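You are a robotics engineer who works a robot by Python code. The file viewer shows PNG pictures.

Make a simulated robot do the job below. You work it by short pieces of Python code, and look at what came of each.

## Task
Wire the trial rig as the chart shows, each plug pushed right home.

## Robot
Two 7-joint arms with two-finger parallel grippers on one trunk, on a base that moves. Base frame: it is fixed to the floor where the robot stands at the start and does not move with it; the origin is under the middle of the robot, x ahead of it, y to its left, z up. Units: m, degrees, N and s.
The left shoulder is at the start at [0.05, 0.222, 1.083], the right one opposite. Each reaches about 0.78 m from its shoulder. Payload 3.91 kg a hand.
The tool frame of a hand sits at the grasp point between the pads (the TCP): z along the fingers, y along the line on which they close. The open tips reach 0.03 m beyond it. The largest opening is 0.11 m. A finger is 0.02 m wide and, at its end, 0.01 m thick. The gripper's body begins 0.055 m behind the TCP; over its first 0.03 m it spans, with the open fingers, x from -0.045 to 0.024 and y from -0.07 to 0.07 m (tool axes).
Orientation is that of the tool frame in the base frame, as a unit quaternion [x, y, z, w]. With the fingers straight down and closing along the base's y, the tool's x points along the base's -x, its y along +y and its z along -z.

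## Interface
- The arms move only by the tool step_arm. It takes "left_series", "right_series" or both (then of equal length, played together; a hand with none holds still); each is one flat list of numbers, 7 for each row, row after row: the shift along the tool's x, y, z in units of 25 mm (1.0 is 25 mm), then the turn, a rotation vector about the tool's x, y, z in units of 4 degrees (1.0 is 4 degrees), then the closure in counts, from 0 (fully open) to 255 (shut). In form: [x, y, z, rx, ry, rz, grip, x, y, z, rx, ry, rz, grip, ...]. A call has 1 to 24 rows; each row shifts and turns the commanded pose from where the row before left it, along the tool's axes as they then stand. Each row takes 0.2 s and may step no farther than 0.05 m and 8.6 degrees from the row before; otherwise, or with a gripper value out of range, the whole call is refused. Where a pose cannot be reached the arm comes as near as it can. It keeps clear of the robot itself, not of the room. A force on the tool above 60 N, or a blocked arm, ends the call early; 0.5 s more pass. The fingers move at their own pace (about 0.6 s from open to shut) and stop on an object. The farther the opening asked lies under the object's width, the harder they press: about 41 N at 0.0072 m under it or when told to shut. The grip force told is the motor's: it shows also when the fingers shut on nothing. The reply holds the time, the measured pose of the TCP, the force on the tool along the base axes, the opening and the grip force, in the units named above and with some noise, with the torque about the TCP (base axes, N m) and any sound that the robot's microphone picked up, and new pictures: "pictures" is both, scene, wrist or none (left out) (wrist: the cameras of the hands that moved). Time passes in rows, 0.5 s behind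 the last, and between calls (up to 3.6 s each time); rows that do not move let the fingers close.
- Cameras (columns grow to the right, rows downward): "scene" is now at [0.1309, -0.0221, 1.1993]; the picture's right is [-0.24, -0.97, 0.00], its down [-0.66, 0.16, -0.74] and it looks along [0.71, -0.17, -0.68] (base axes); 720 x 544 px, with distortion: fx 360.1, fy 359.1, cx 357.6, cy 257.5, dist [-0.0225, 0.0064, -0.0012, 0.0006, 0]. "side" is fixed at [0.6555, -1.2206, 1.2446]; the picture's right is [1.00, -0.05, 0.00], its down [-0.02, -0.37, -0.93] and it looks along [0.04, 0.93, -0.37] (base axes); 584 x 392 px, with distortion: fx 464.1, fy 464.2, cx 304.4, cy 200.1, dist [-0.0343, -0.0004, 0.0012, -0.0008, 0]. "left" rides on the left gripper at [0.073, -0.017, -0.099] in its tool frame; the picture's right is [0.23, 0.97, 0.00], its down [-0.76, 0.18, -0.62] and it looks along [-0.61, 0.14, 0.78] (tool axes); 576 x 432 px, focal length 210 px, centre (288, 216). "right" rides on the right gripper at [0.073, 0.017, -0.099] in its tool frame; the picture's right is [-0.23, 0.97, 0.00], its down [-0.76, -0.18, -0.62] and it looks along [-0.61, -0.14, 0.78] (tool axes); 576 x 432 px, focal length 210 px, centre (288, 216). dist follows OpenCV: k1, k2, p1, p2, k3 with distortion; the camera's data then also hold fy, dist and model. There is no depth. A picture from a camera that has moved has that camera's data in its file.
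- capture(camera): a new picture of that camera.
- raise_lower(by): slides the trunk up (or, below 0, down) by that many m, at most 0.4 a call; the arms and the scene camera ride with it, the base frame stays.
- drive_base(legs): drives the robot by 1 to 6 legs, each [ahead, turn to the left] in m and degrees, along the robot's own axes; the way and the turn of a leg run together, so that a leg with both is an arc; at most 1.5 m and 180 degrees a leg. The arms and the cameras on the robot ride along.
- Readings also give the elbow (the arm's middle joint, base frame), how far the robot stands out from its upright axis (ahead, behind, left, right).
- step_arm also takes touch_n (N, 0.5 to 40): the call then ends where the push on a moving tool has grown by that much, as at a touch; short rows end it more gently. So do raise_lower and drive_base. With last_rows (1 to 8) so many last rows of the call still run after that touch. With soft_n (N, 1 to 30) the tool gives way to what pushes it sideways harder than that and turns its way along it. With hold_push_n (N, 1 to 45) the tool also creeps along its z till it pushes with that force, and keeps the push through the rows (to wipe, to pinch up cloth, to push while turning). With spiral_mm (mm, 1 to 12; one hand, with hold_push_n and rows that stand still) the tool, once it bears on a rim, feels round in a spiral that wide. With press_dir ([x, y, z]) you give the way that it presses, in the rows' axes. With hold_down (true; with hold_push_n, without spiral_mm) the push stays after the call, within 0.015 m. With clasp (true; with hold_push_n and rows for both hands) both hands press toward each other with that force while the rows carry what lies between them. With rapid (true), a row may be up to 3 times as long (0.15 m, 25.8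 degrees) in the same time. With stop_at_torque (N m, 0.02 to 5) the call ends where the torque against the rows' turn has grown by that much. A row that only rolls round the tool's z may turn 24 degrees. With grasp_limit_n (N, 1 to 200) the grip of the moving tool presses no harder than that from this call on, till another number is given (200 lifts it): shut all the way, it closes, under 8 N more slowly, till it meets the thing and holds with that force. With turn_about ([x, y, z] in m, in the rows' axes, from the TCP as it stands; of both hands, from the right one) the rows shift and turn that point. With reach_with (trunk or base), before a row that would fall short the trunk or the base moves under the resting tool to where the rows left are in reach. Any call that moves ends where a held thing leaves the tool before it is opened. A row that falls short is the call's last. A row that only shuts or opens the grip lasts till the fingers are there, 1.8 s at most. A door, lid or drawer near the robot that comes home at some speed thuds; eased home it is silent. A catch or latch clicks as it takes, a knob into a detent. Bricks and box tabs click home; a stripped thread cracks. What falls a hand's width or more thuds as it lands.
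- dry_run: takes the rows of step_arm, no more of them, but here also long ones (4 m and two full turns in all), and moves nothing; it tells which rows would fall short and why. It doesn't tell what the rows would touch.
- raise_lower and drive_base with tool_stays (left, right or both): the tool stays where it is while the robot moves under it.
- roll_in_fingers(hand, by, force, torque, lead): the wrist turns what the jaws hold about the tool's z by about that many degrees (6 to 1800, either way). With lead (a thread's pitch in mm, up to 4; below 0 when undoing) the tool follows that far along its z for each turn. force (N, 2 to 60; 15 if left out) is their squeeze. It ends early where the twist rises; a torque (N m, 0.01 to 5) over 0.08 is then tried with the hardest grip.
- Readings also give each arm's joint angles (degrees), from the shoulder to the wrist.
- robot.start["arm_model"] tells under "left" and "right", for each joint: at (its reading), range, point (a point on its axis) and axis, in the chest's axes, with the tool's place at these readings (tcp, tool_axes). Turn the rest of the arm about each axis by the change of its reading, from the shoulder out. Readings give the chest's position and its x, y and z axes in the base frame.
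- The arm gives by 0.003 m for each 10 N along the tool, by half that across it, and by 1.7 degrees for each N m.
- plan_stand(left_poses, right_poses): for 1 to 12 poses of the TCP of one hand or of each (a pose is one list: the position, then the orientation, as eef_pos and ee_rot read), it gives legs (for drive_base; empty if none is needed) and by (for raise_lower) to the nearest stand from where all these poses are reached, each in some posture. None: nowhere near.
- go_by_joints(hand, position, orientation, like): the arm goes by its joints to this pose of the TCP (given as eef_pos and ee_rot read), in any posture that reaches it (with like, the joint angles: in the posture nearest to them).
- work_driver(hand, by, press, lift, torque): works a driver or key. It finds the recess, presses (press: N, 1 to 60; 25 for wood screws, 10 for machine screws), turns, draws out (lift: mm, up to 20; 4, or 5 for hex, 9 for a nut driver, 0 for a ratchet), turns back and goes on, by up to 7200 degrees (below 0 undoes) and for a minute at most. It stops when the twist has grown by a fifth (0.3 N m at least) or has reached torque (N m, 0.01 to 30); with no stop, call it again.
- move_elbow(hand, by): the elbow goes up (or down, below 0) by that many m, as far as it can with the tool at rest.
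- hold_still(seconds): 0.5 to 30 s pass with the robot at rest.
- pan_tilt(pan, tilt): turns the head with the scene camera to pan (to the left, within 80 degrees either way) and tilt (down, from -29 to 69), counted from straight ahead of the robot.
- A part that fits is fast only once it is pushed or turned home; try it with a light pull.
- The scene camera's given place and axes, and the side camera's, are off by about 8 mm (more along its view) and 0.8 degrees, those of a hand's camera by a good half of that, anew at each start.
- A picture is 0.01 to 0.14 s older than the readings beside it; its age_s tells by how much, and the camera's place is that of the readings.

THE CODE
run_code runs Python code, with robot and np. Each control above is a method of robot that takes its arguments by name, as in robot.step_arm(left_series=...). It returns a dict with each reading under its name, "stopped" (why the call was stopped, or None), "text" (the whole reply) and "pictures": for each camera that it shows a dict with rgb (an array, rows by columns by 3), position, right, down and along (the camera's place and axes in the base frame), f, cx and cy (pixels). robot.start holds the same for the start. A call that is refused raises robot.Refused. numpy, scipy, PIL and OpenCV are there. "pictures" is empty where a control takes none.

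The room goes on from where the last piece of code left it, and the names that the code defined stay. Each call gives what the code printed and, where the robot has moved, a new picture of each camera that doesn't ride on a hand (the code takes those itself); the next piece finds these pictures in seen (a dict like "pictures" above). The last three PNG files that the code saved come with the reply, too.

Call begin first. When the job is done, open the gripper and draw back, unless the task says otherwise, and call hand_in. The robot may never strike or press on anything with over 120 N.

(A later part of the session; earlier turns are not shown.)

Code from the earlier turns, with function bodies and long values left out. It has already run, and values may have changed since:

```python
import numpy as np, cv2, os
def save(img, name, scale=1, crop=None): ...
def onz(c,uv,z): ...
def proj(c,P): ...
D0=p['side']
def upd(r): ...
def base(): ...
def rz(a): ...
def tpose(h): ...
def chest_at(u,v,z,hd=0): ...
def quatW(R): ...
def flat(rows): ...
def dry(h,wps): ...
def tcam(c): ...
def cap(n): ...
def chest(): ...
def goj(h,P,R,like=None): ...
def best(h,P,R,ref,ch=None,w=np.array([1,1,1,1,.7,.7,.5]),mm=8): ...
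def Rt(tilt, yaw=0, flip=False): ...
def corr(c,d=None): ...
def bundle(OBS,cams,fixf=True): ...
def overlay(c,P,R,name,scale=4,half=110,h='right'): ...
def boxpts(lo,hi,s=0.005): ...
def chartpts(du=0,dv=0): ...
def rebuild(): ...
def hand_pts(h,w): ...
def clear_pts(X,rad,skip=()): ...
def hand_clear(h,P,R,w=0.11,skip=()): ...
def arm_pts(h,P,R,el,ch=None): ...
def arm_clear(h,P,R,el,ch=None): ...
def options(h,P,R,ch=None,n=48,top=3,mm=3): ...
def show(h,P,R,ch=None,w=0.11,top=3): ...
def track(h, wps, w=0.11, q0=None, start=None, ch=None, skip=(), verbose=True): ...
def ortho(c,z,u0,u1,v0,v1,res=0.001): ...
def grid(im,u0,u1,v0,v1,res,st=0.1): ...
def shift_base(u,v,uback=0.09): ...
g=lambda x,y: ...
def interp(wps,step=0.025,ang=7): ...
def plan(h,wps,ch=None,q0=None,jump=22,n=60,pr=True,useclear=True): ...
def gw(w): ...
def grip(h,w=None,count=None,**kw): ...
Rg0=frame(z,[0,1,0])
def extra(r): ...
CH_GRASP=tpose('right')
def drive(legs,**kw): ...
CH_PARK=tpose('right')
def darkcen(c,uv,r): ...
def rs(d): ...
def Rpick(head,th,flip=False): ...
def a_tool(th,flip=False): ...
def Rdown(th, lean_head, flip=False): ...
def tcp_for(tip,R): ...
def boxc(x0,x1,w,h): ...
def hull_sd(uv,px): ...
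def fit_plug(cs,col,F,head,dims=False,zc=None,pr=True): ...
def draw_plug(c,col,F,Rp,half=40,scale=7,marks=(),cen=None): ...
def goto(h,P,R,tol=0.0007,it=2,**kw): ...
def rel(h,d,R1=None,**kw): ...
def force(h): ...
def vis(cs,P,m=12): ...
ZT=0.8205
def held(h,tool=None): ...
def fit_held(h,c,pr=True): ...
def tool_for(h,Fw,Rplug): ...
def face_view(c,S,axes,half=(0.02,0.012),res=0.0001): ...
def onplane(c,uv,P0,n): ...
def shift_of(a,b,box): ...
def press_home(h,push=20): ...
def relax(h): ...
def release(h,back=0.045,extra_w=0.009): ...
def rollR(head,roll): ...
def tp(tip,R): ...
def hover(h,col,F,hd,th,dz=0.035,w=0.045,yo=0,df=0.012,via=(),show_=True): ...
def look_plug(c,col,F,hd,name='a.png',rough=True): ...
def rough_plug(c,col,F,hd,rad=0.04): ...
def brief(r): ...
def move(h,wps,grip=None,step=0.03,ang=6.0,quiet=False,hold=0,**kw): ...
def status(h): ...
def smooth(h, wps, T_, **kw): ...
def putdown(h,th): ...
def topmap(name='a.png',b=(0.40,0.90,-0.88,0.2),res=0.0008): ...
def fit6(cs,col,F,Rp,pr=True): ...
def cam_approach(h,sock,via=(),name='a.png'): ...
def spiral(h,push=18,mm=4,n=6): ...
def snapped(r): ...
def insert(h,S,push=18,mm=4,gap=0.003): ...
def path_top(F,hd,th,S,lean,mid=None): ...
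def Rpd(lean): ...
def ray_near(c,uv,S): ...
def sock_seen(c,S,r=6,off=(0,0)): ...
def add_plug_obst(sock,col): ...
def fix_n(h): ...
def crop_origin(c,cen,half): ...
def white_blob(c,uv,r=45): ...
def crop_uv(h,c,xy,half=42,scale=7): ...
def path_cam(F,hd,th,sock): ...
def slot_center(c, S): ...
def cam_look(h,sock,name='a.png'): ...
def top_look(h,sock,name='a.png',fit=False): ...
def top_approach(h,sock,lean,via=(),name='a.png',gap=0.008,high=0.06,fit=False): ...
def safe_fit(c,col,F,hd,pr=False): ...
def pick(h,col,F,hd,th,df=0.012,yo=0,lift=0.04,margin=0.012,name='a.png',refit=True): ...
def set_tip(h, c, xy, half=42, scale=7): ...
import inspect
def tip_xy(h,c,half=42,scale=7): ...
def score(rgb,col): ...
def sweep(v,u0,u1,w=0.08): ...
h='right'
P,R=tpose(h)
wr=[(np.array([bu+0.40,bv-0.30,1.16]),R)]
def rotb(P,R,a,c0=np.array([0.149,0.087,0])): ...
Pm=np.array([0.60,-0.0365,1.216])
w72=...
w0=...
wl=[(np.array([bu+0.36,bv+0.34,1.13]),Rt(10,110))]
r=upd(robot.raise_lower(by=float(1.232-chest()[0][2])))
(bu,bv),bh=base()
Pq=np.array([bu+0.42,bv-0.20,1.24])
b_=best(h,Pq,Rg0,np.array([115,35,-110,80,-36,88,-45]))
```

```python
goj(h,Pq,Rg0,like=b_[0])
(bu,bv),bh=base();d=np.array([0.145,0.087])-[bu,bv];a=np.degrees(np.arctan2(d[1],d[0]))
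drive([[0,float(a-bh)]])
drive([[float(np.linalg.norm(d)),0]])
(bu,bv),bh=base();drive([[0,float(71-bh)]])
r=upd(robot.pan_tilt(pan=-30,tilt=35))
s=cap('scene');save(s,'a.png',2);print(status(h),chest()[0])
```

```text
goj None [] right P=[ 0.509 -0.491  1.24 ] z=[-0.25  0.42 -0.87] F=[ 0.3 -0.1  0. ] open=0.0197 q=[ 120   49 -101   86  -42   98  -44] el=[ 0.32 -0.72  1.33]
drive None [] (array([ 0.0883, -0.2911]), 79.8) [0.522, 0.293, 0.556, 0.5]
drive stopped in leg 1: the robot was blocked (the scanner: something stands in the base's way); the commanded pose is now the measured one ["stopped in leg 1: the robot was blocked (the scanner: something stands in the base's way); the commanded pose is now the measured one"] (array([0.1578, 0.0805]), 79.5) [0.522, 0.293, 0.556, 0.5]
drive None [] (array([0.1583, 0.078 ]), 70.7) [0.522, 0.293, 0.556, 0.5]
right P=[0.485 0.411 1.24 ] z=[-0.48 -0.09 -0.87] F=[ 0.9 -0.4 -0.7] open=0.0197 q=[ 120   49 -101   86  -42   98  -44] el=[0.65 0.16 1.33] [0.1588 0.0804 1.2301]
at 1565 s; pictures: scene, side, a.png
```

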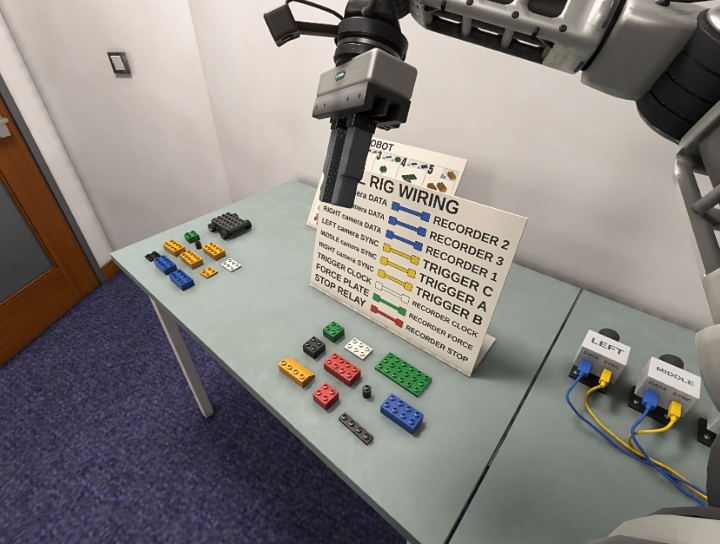

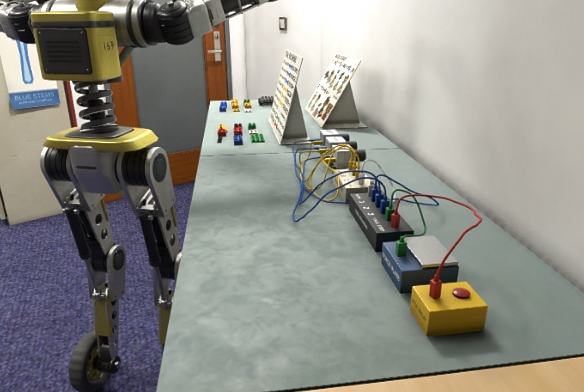

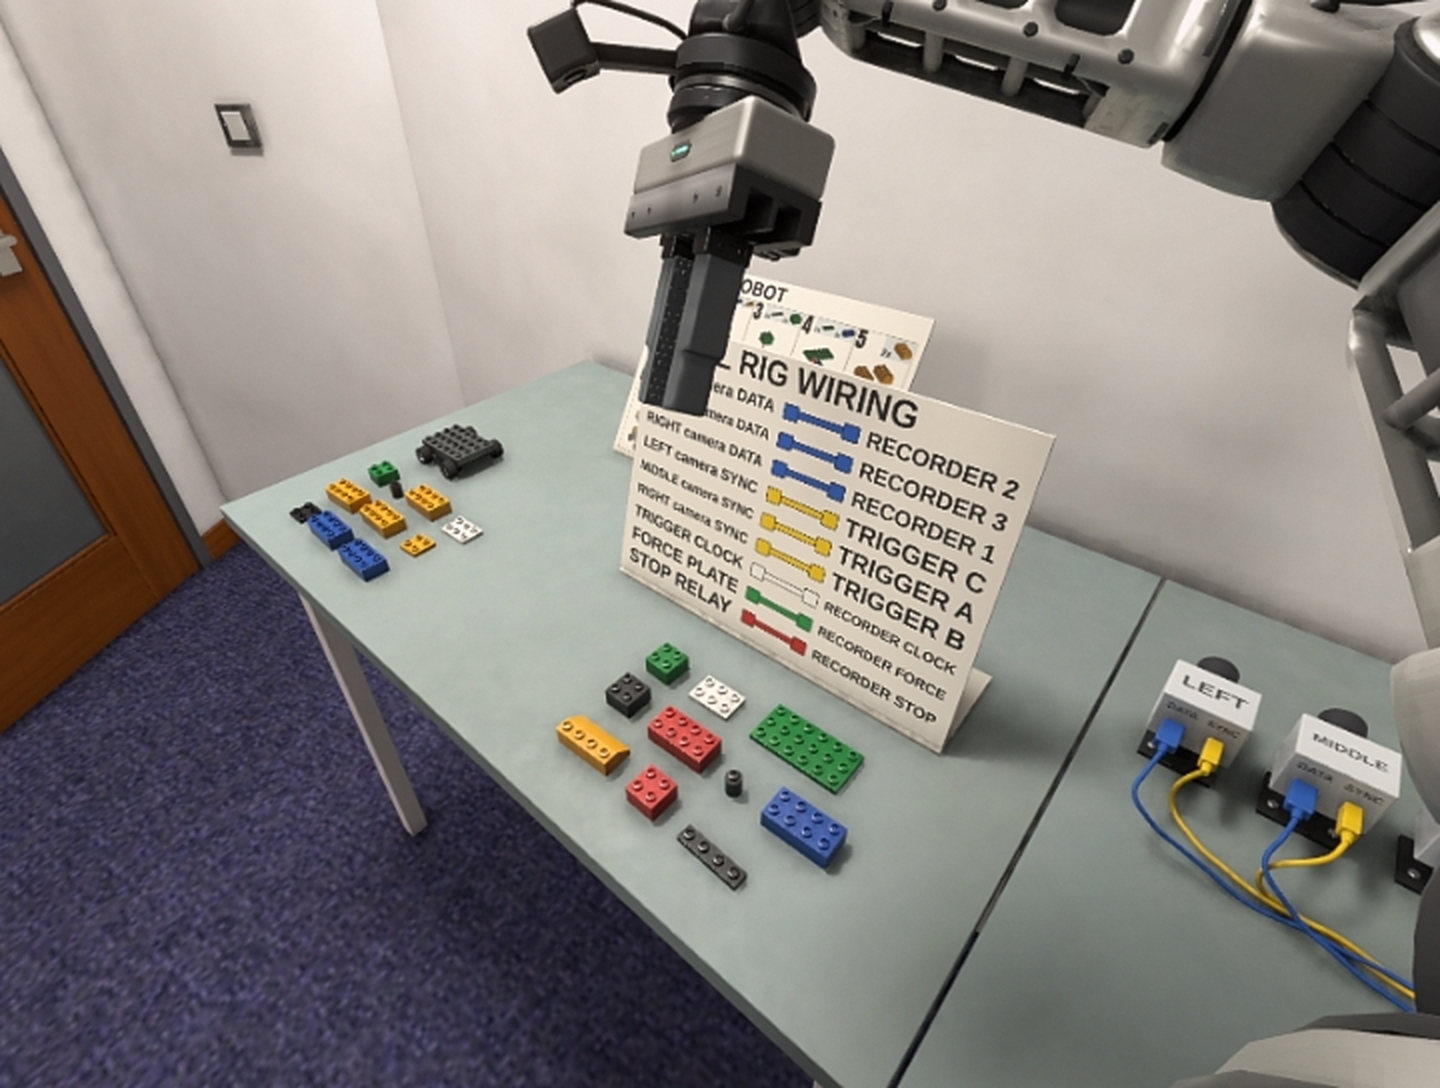

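```python
br=onz(s,np.array([940,752])/2,ZT);bl=onz(s,np.array([621,570])/2,ZT);bb=onz(s,np.array([992,679])/2,ZT)
print(br,bl,bb,(br+bl)/2,np.linalg.norm(bl-br),np.degrees(np.arctan2(*(bl-br)[[0,1]])))
print('top right',onz(s,np.array([1055,437])/2,1.105))
Pg,Rg=CH_PARK
P,R=tpose(h)
wps=[(np.array([0.64,0.46,1.24]),rz(30)@Rg),(Pg-0.085*Rg[:,2],Rg)]
tr=track(h,wps,w=0.06);t_=dry(h,wps);print(t_);assert tr and t_.startswith('every') and tr[0][0]>0.02
move(h,wps,grip=gw(0.06),step=0.02,ang=5,hold=2)
c=cap(h);save(c,'a.png',2)
s=cap('scene');save(s,'b.png',2)
```

```text
[0.6816 0.2942 0.8205] [0.6721 0.6968 0.8205] [0.7943 0.2947 0.8205] [0.6769 0.4955 0.8205] 0.40267853954509164 -1.3467012753950405
top right [0.7606 0.2977 1.105 ]
  track hand 0.039 chart arm 0.214 wall margin 16 jump 3 q [ 120.   52. -131.   46.  -40.   78.  -31.]
every row is in reach
right P=[0.776 0.464 1.165] z=[-0.25  0.43 -0.87] F=[0.4 0.6 0.9] open=0.0597 q=[ 110   54 -108   44  -55   83  -28] el=[0.66 0.15 1.29]
at 1569 s; pictures: scene, side, a.png, b.png
```

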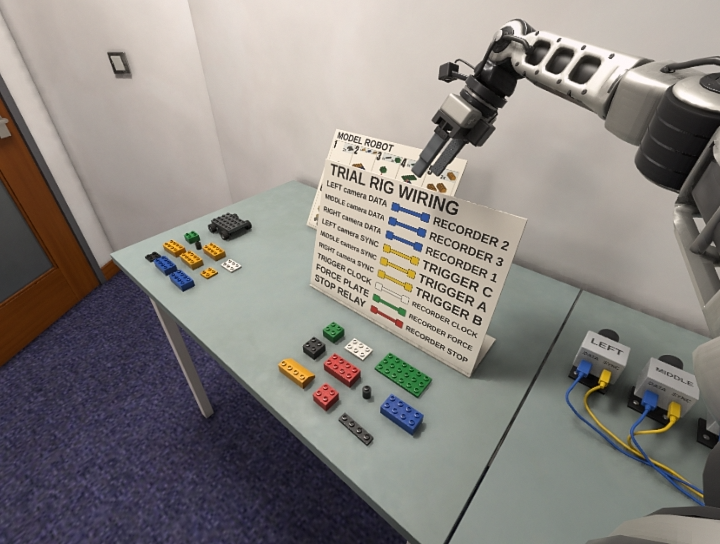

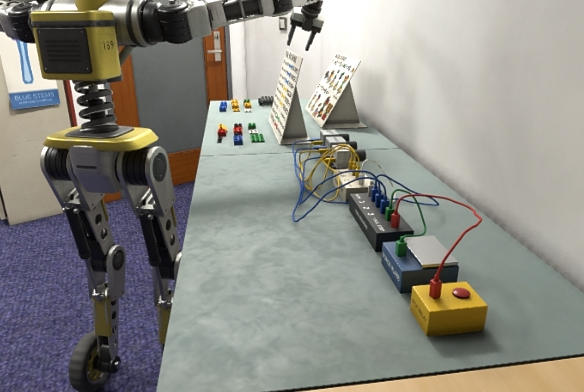

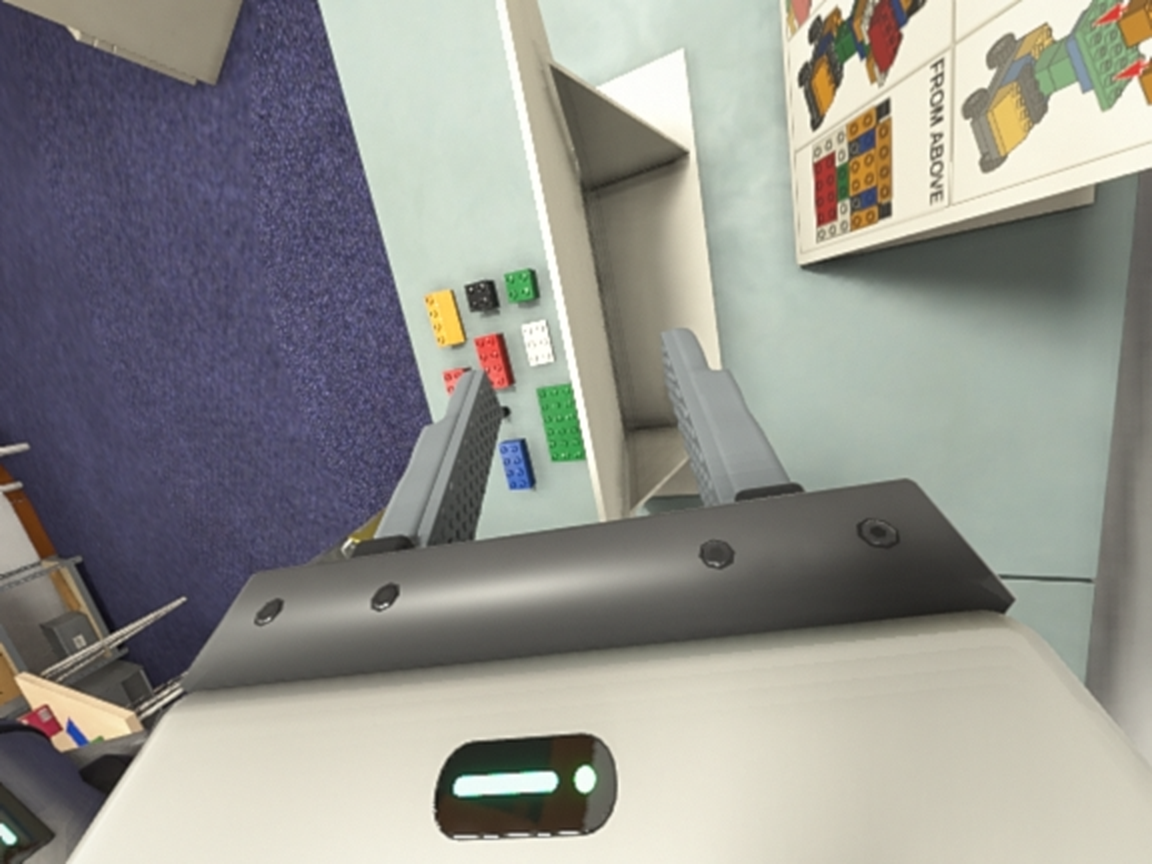

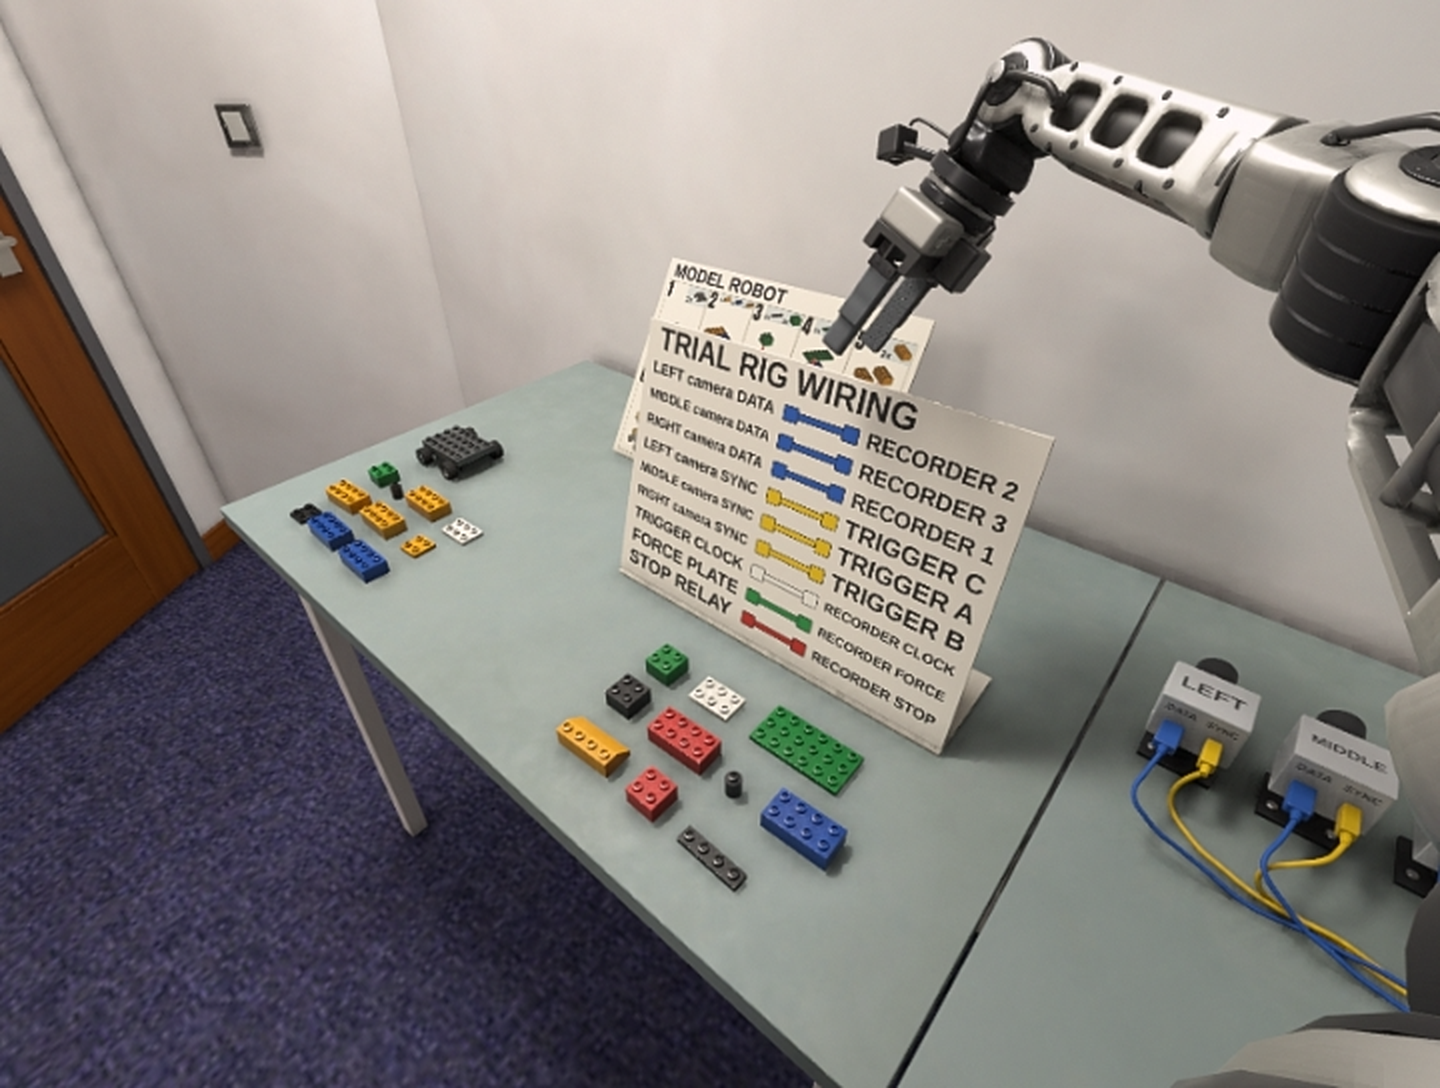

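```python
print([onz(c,np.array(p)/2,1.105) for p in((502,0),(555,270),(603,520))])
r=move(h,[(Pg,Rg)],step=0.008,touch_n=5,hold=2)
c=cap(h);save(c,'a.png',2)
P,R=c['tool']
im=cv2.imread('a.png')
for z in (1.105,):
    pts=np.array([[P[0]+(z-P[2])*0.286,v,z] for v in np.linspace(0.44,0.60,9)]);print((proj(corr(c),pts)*2).round())
```

```text
[array([0.7551, 0.6116, 1.105 ]), array([0.755 , 0.5166, 1.105 ]), array([0.7544, 0.4029, 1.105 ])]
right P=[0.756 0.499 1.094] z=[-0.25  0.42 -0.87] F=[ 0.7 -0.3  0.1] open=0.0597 q=[ 102   52 -110   46  -52   72  -27] el=[0.66 0.17 1.27]
[[616. 617.]
 [604. 559.]
 [591. 498.]
 [577. 431.]
 [561. 359.]
 [545. 280.]
 [527. 195.]
 [507. 102.]
 [486.  -1.]]
at 1573 s; pictures: scene, side, a.png
```

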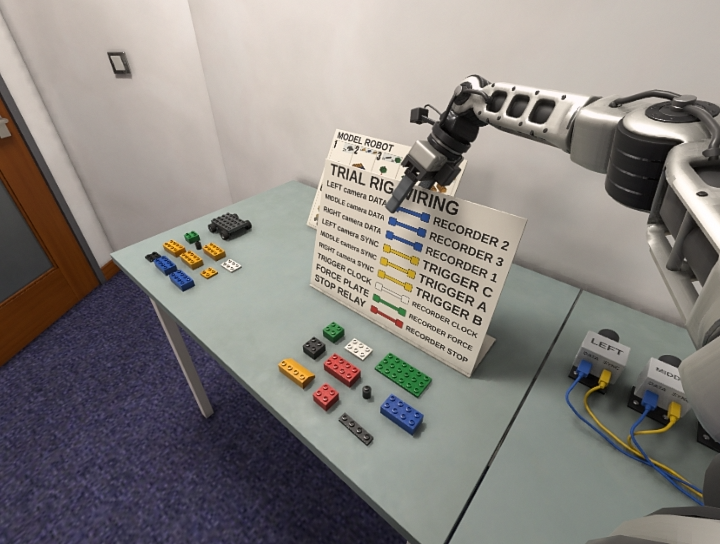

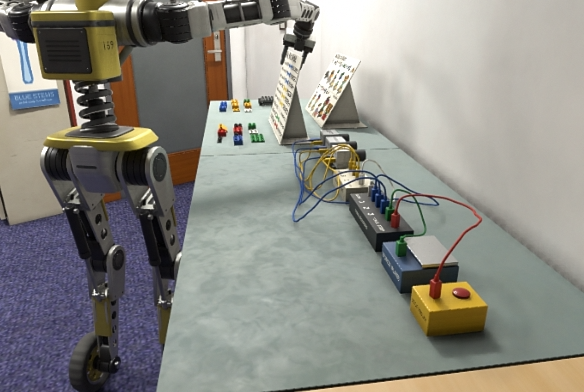

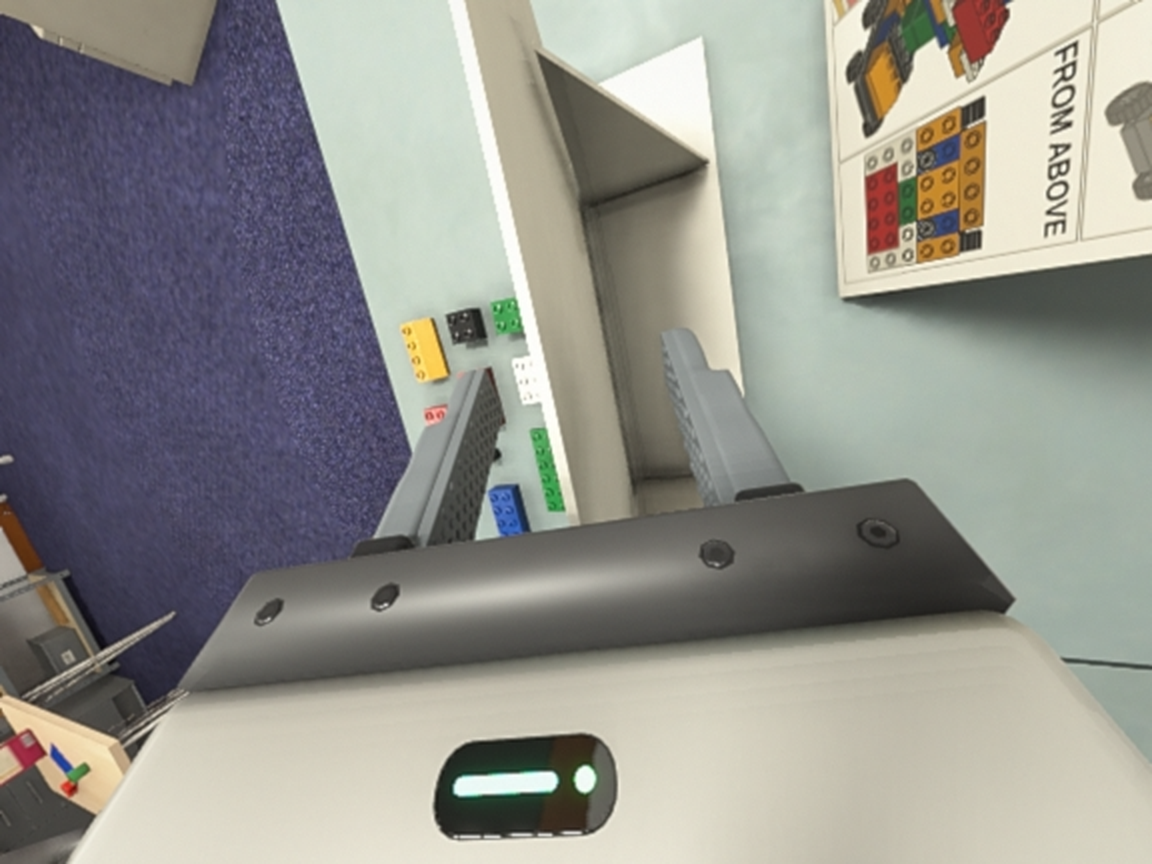

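```python
e=np.array([onz(c,np.array(p)/2,1.105) for p in((457,0),(537,359),(573,520))]);print(e)
d=(e[1]-P)@R[:,1];print(d)
rel(h,d*R[:,1],step=0.003,hold=2)
grip(h,0.02);r=grip(h,count=255)
upd(robot.hold_still(seconds=1));G=tpose(h);print(status(h))
smooth(h,[(G[0]+[0,0,0.03],G[1])],2.0,hold=2)
upd(robot.hold_still(seconds=1));print(status(h))
s=cap('scene');save(s,'b.png',2)
```

```text
[[0.7518 0.6004 1.105 ]
 [0.7515 0.5198 1.105 ]
 [0.7513 0.4726 1.105 ]]
-0.006657580111883793
grip right 0.0195 0.0 [ 0.7 -0.6  0. ]
grip right 0.0027 41.3 [-0.6  0.7 -0.5]
right P=[0.75  0.496 1.095] z=[-0.24  0.42 -0.87] F=[ 0.1 -0.7  1.5] open=0.0027 q=[ 103   53 -111   50  -53   71  -25] el=[0.66 0.16 1.27]
right P=[0.75  0.498 1.124] z=[-0.24  0.43 -0.87] F=[ 0.2 -0.3 -2.5] open=0.0027 q=[ 106   52 -110   48  -53   75  -25] el=[0.66 0.16 1.28]
right P=[0.75  0.498 1.124] z=[-0.24  0.43 -0.87] F=[ 0.7 -0.9 -1.8] open=0.0027 q=[ 106   52 -110   48  -53   75  -25] el=[0.66 0.16 1.28]
at 1580 s; pictures: scene, side, b.png
```

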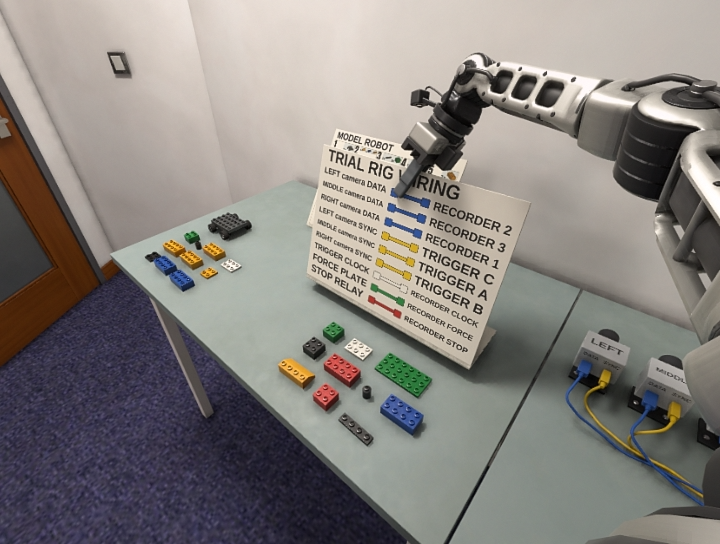

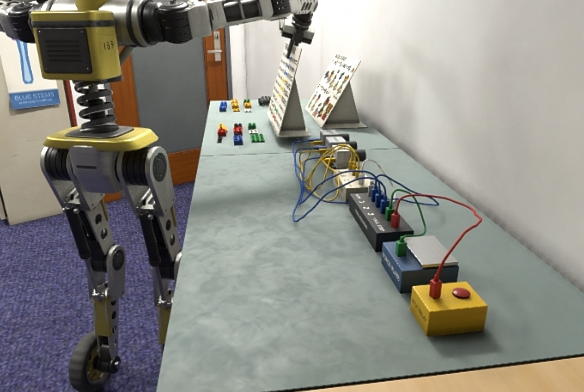

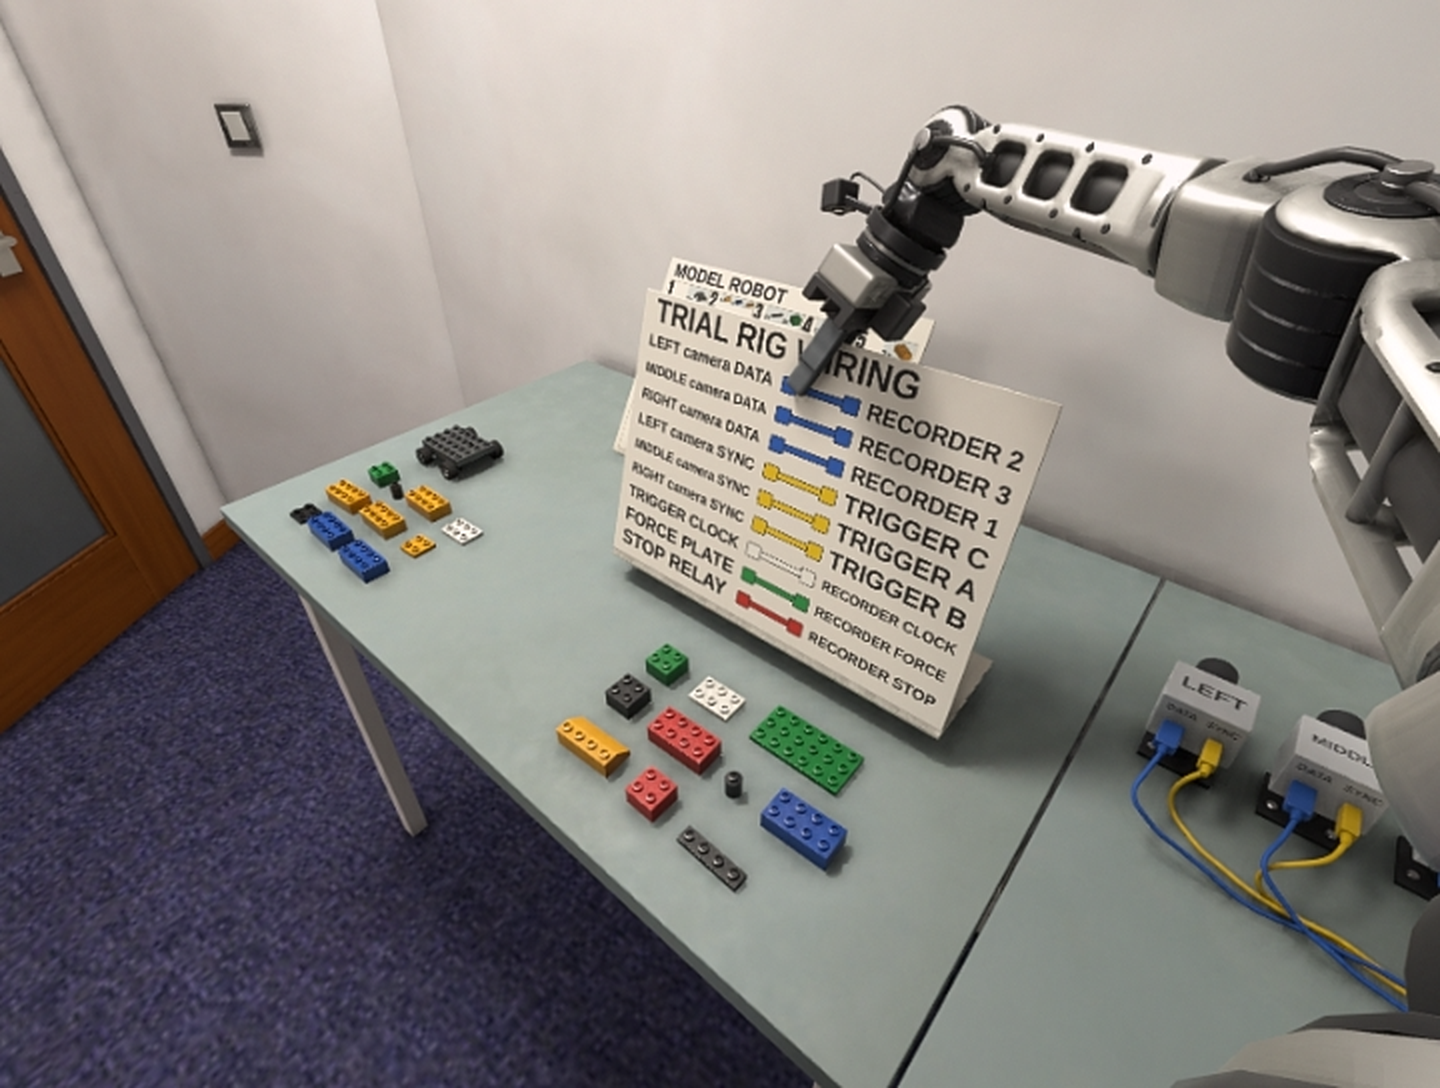

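```python
(bu,bv),bh=base();c0=np.array([bu,bv,0]);Rg=G[1]
Pm=np.array([0.61,-0.04,1.218])
w1=[(G[0]+[0,0,0.125],Rg)];w2=[(np.array([0.62,0.5,1.218]),rz(15)@Rg),rotb(Pm,Rg,bh,c0)]
t_=dry(h,w1+w2);print(t_);assert t_.startswith('every')
smooth(h,w1,2.4,hold=1)
smooth(h,w2[:1],3.0)
smooth(h,w2[1:],4.4,hold=2)
s=cap('scene');save(s,'b.png',1.5)
```

```text
every row is in reach
right P=[0.75  0.498 1.222] z=[-0.24  0.42 -0.87] F=[-0.2  0.1 -2.5] open=0.0027 q=[ 114   45 -108   36  -55   88  -24] el=[0.64 0.18 1.32]
right P=[0.618 0.498 1.217] z=[-0.34  0.34 -0.87] F=[ 0.6 -0.3 -2.6] open=0.0027 q=[ 119   51 -108   69  -54   81  -14] el=[0.65 0.16 1.32]
right P=[0.422 0.466 1.22 ] z=[-0.48 -0.08 -0.87] F=[ 0.3 -0.3 -2.8] open=0.0027 q=[ 116   37 -100   81  -43   91  -40] el=[0.61 0.22 1.34]
at 1591 s; pictures: scene, side, b.png
```

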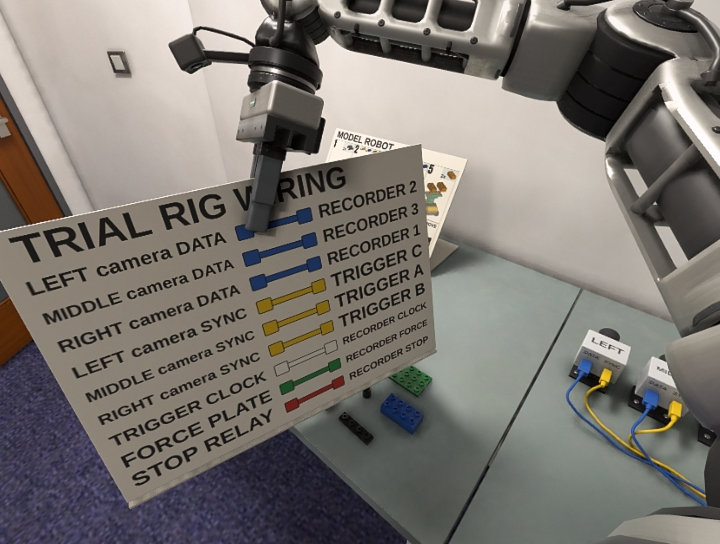

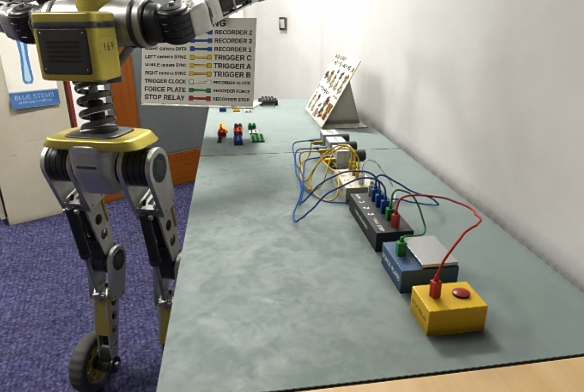

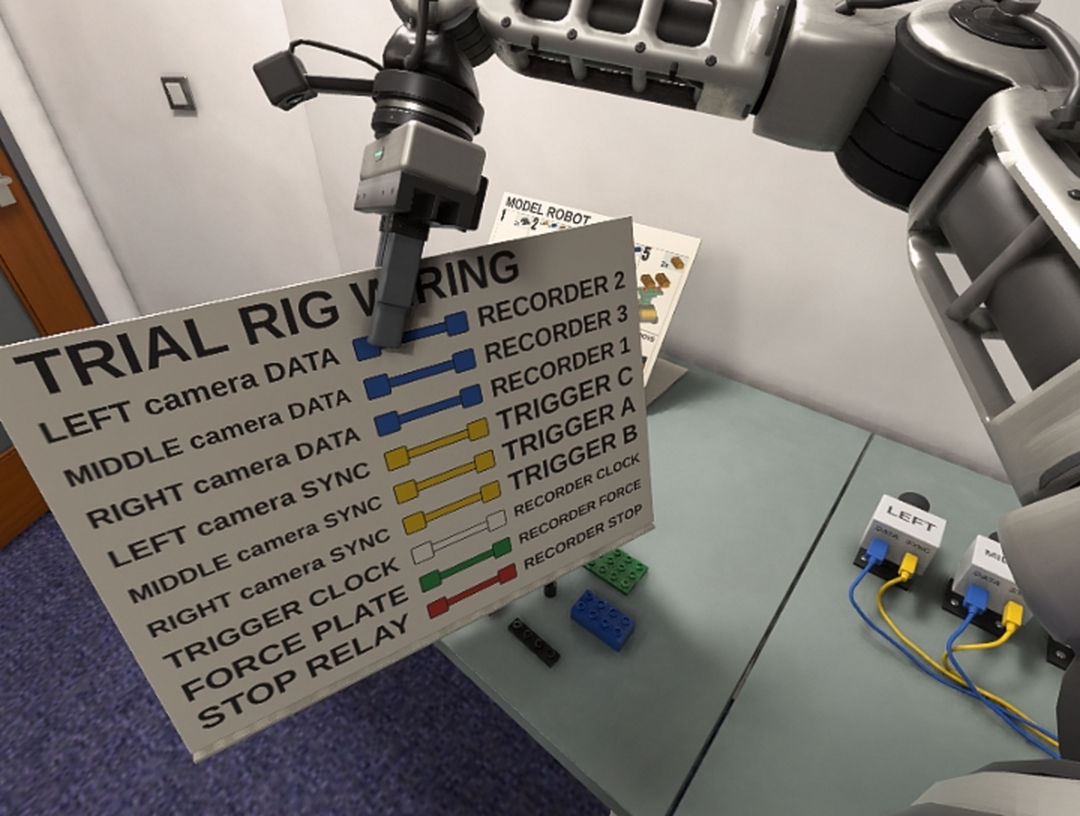

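```python
drive([[0,float(-bh)]],touch_n=10)
r=upd(robot.pan_tilt(pan=-12,tilt=45))
print(status(h),status('left'))
s=cap('scene');save(s,'b.png',1.5)
d=cap('side');save(d,'a.png',2)
```

```text
drive None [] (array([0.1558, 0.0794]), 1.2000000000000002) [0.55, 0.293, 0.556, 0.452]
right P=[ 0.611 -0.033  1.219] z=[-0.25  0.42 -0.87] F=[ 0.3  0.1 -2.9] open=0.0027 q=[ 116   37 -100   81  -43   91  -41] el=[ 0.45 -0.3   1.33] left P=[0.509 0.423 1.172] z=[-0.07  0.16 -0.99] F=[0.3 0.3 0.1] open=0.0503 q=[ 111   69  -89  114  102 -115  -25] el=[0.31 0.58 1.27]
at 1602 s; pictures: scene, side, b.png, a.png
```

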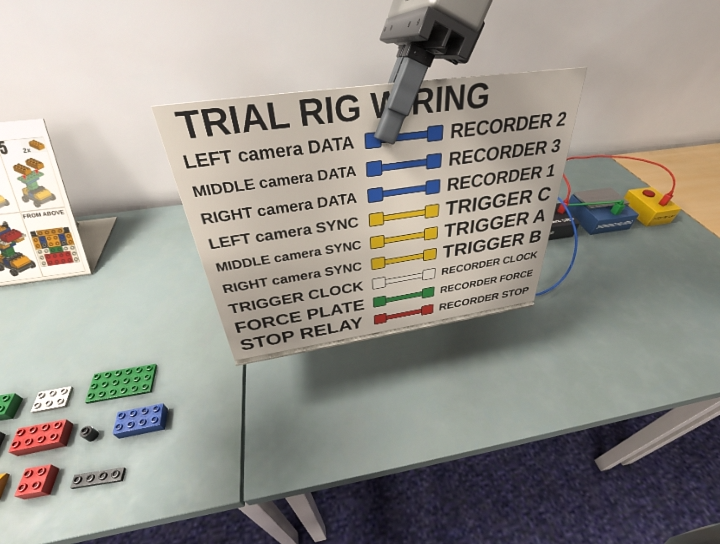

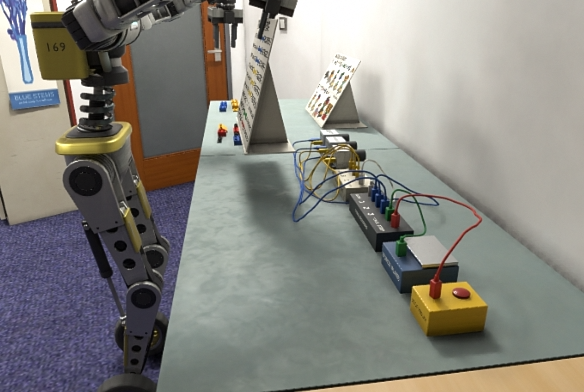

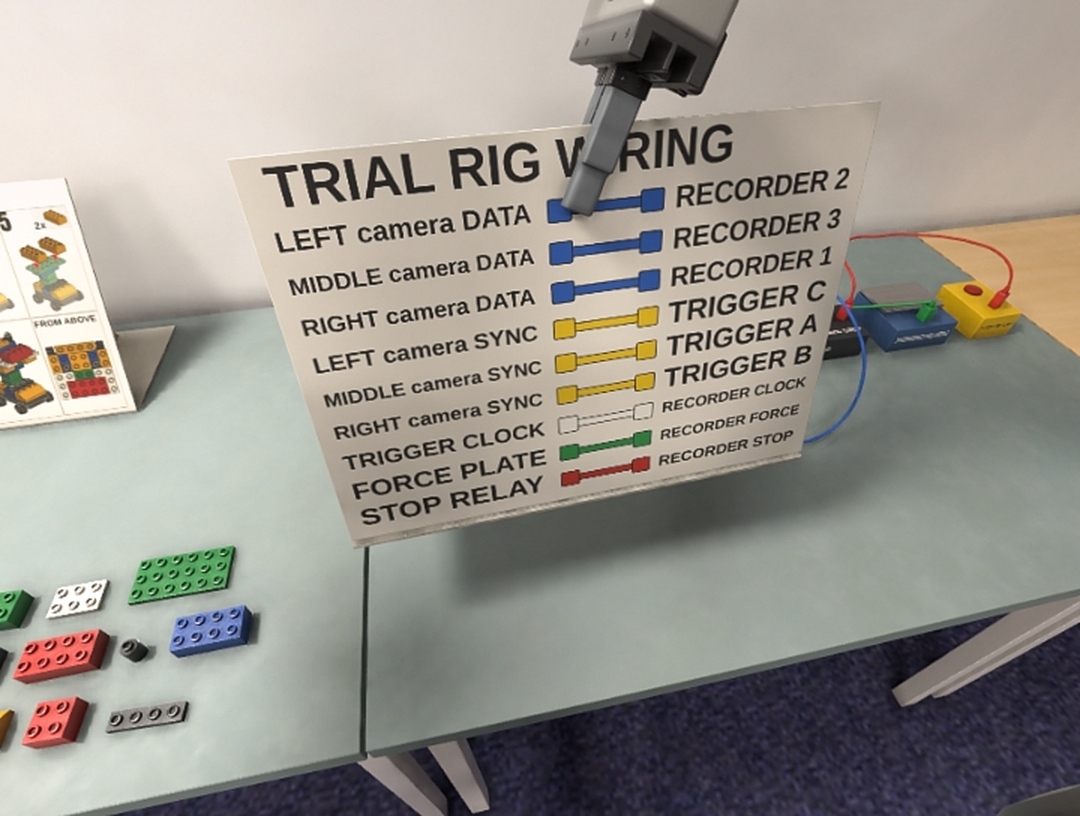

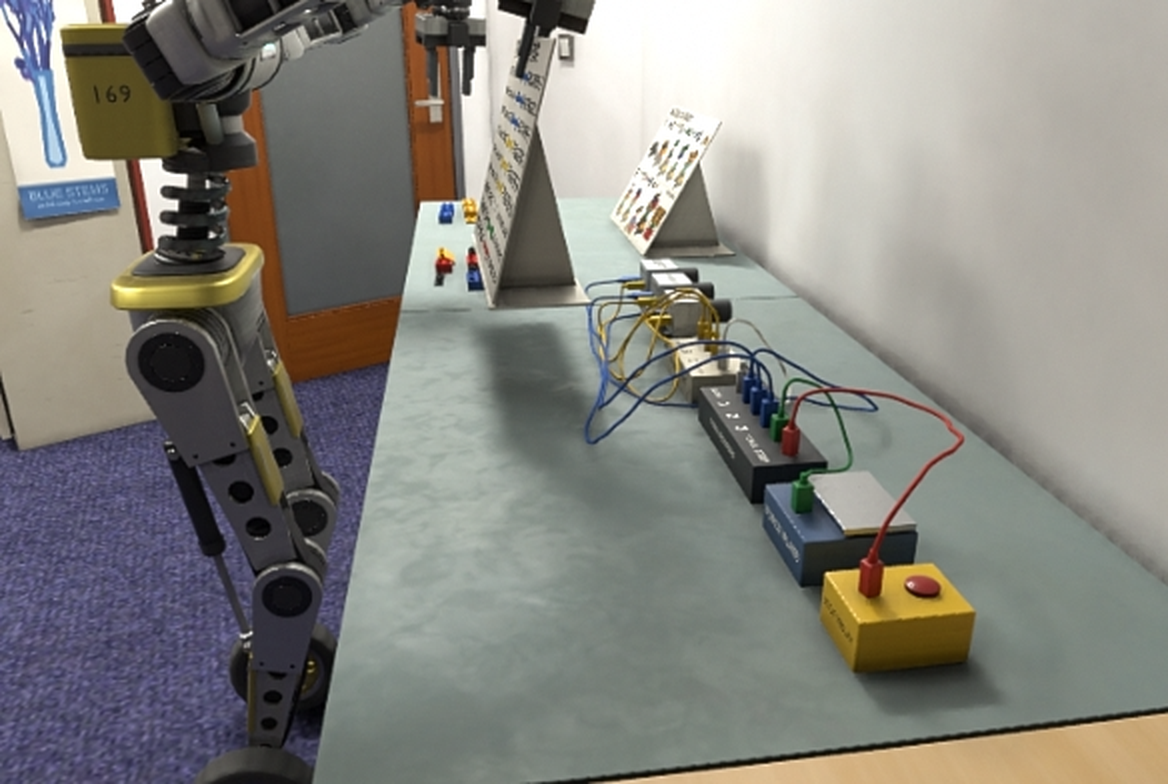

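```python
w1=[(np.array([0.60,-0.0365,1.104]),Rg)]
t_=dry(h,w1+[(np.array([0.60,-0.0365,1.092]),Rg),(np.array([0.67,-0.0365,1.092]),Rg)]);print(t_);assert t_.startswith('every')
smooth(h,w1,3.6,hold=2)
for i in range(9):
    upd(robot.hold_still(seconds=1));f_=force(h);print(tpose(h)[0],f_.round(1))
    if f_[2]>-0.6: break
    rel(h,[0,0,-0.0017],step=0.001)
d=cap('side');save(d,'a.png',2)
```

```text
every row is in reach
right P=[ 0.6   -0.038  1.105] z=[-0.24  0.42 -0.88] F=[ 0.7 -0.1 -2.5] open=0.0027 q=[ 106   42 -105   92  -51   77  -42] el=[ 0.44 -0.32  1.29]
[ 0.5998 -0.0381  1.1053] [-0.3 -0.2 -3.6]
[ 0.6002 -0.0382  1.1026] [ 0.1 -0.2 -3.3]
[ 0.5977 -0.0382  1.1   ] [-0.9  0.  -3.1]
[ 0.598  -0.0365  1.0997] [-0.2  0.  -2.3]
[ 0.599  -0.0362  1.0984] [-0.3  0.5 -2.7]
[ 0.5991 -0.0363  1.0966] [-0.3 -0.2 -2.6]
[ 0.5981 -0.0363  1.0947] [0.4 0.5 0.4]
at 1617 s; pictures: scene, side, a.png
```

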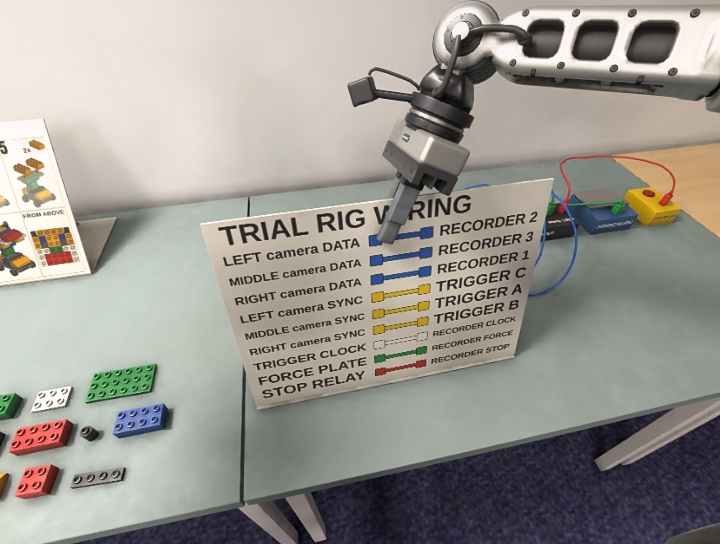

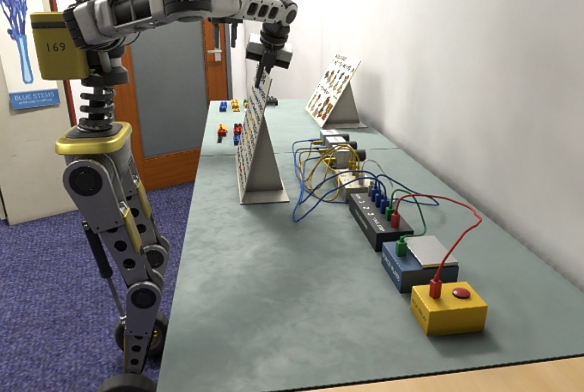

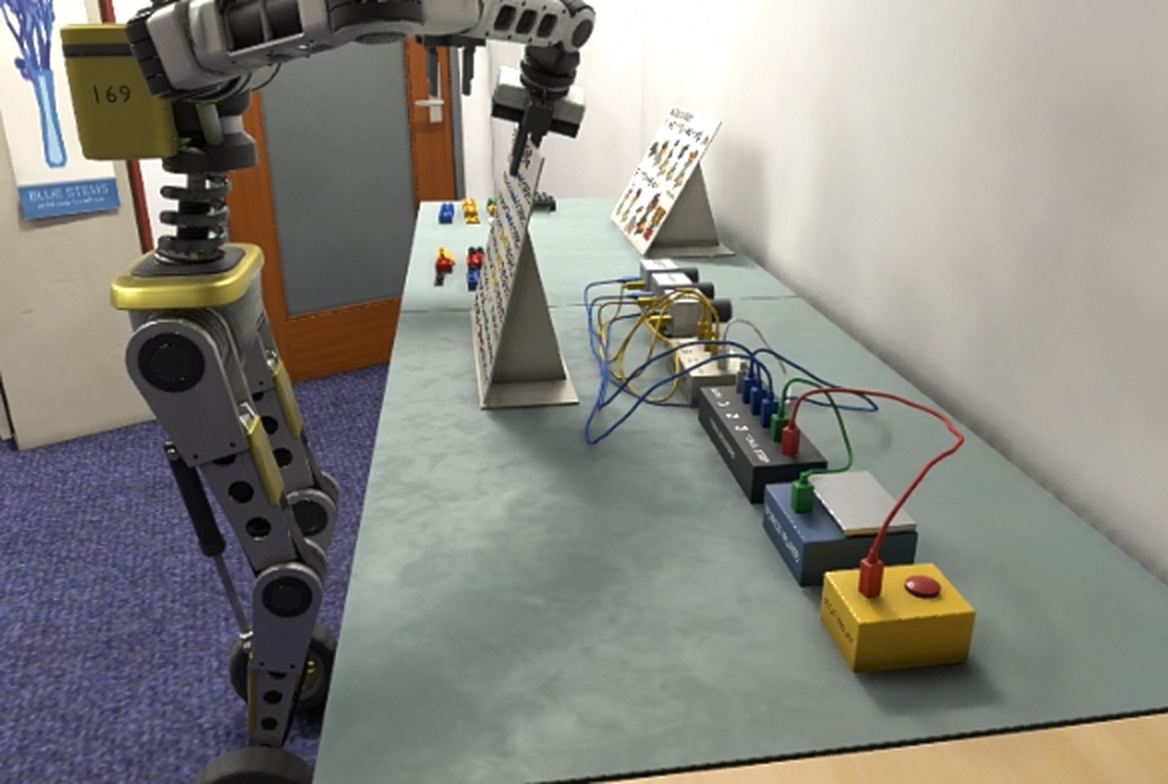

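```python
rel(h,[0,0,0.0005])
r=rel(h,[0.035,0,0],step=0.003,touch_n=5,hold=2);upd(robot.hold_still(seconds=1));print(status(h))
d=cap('side');i1=d['rgb'][50:260,220:450]
if not r['stopped']:
    r=rel(h,[0.033,0,0],step=0.003,touch_n=5,hold=2);upd(robot.hold_still(seconds=1));print(status(h))
d=cap('side');i2=d['rgb'][50:260,220:450]
D0rgb=D0['rgb'] if isinstance(D0,dict) else D0
save(cv2.resize(np.hstack([i1,i2,D0rgb[50:260,220:450]]),None,fx=2.5,fy=2.5,interpolation=cv2.INTER_CUBIC),'a.png')
c=cap(h);save(c,'b.png',2)
```

```text
right P=[ 0.635 -0.036  1.094] z=[-0.25  0.42 -0.87] F=[-1.2 -0.8 -0.3] open=0.0027 q=[ 103   38 -104   82  -50   80  -47] el=[ 0.46 -0.3   1.28]
  ! stopped in row 12 (right hand): touch []
right P=[ 0.663 -0.037  1.096] z=[-0.25  0.42 -0.87] F=[ 0.7 -0.1 -2.8] open=0.0027 q=[ 102   33 -104   71  -49   83  -52] el=[ 0.47 -0.28  1.28]
at 1625 s; pictures: scene, side, a.png, b.png
```

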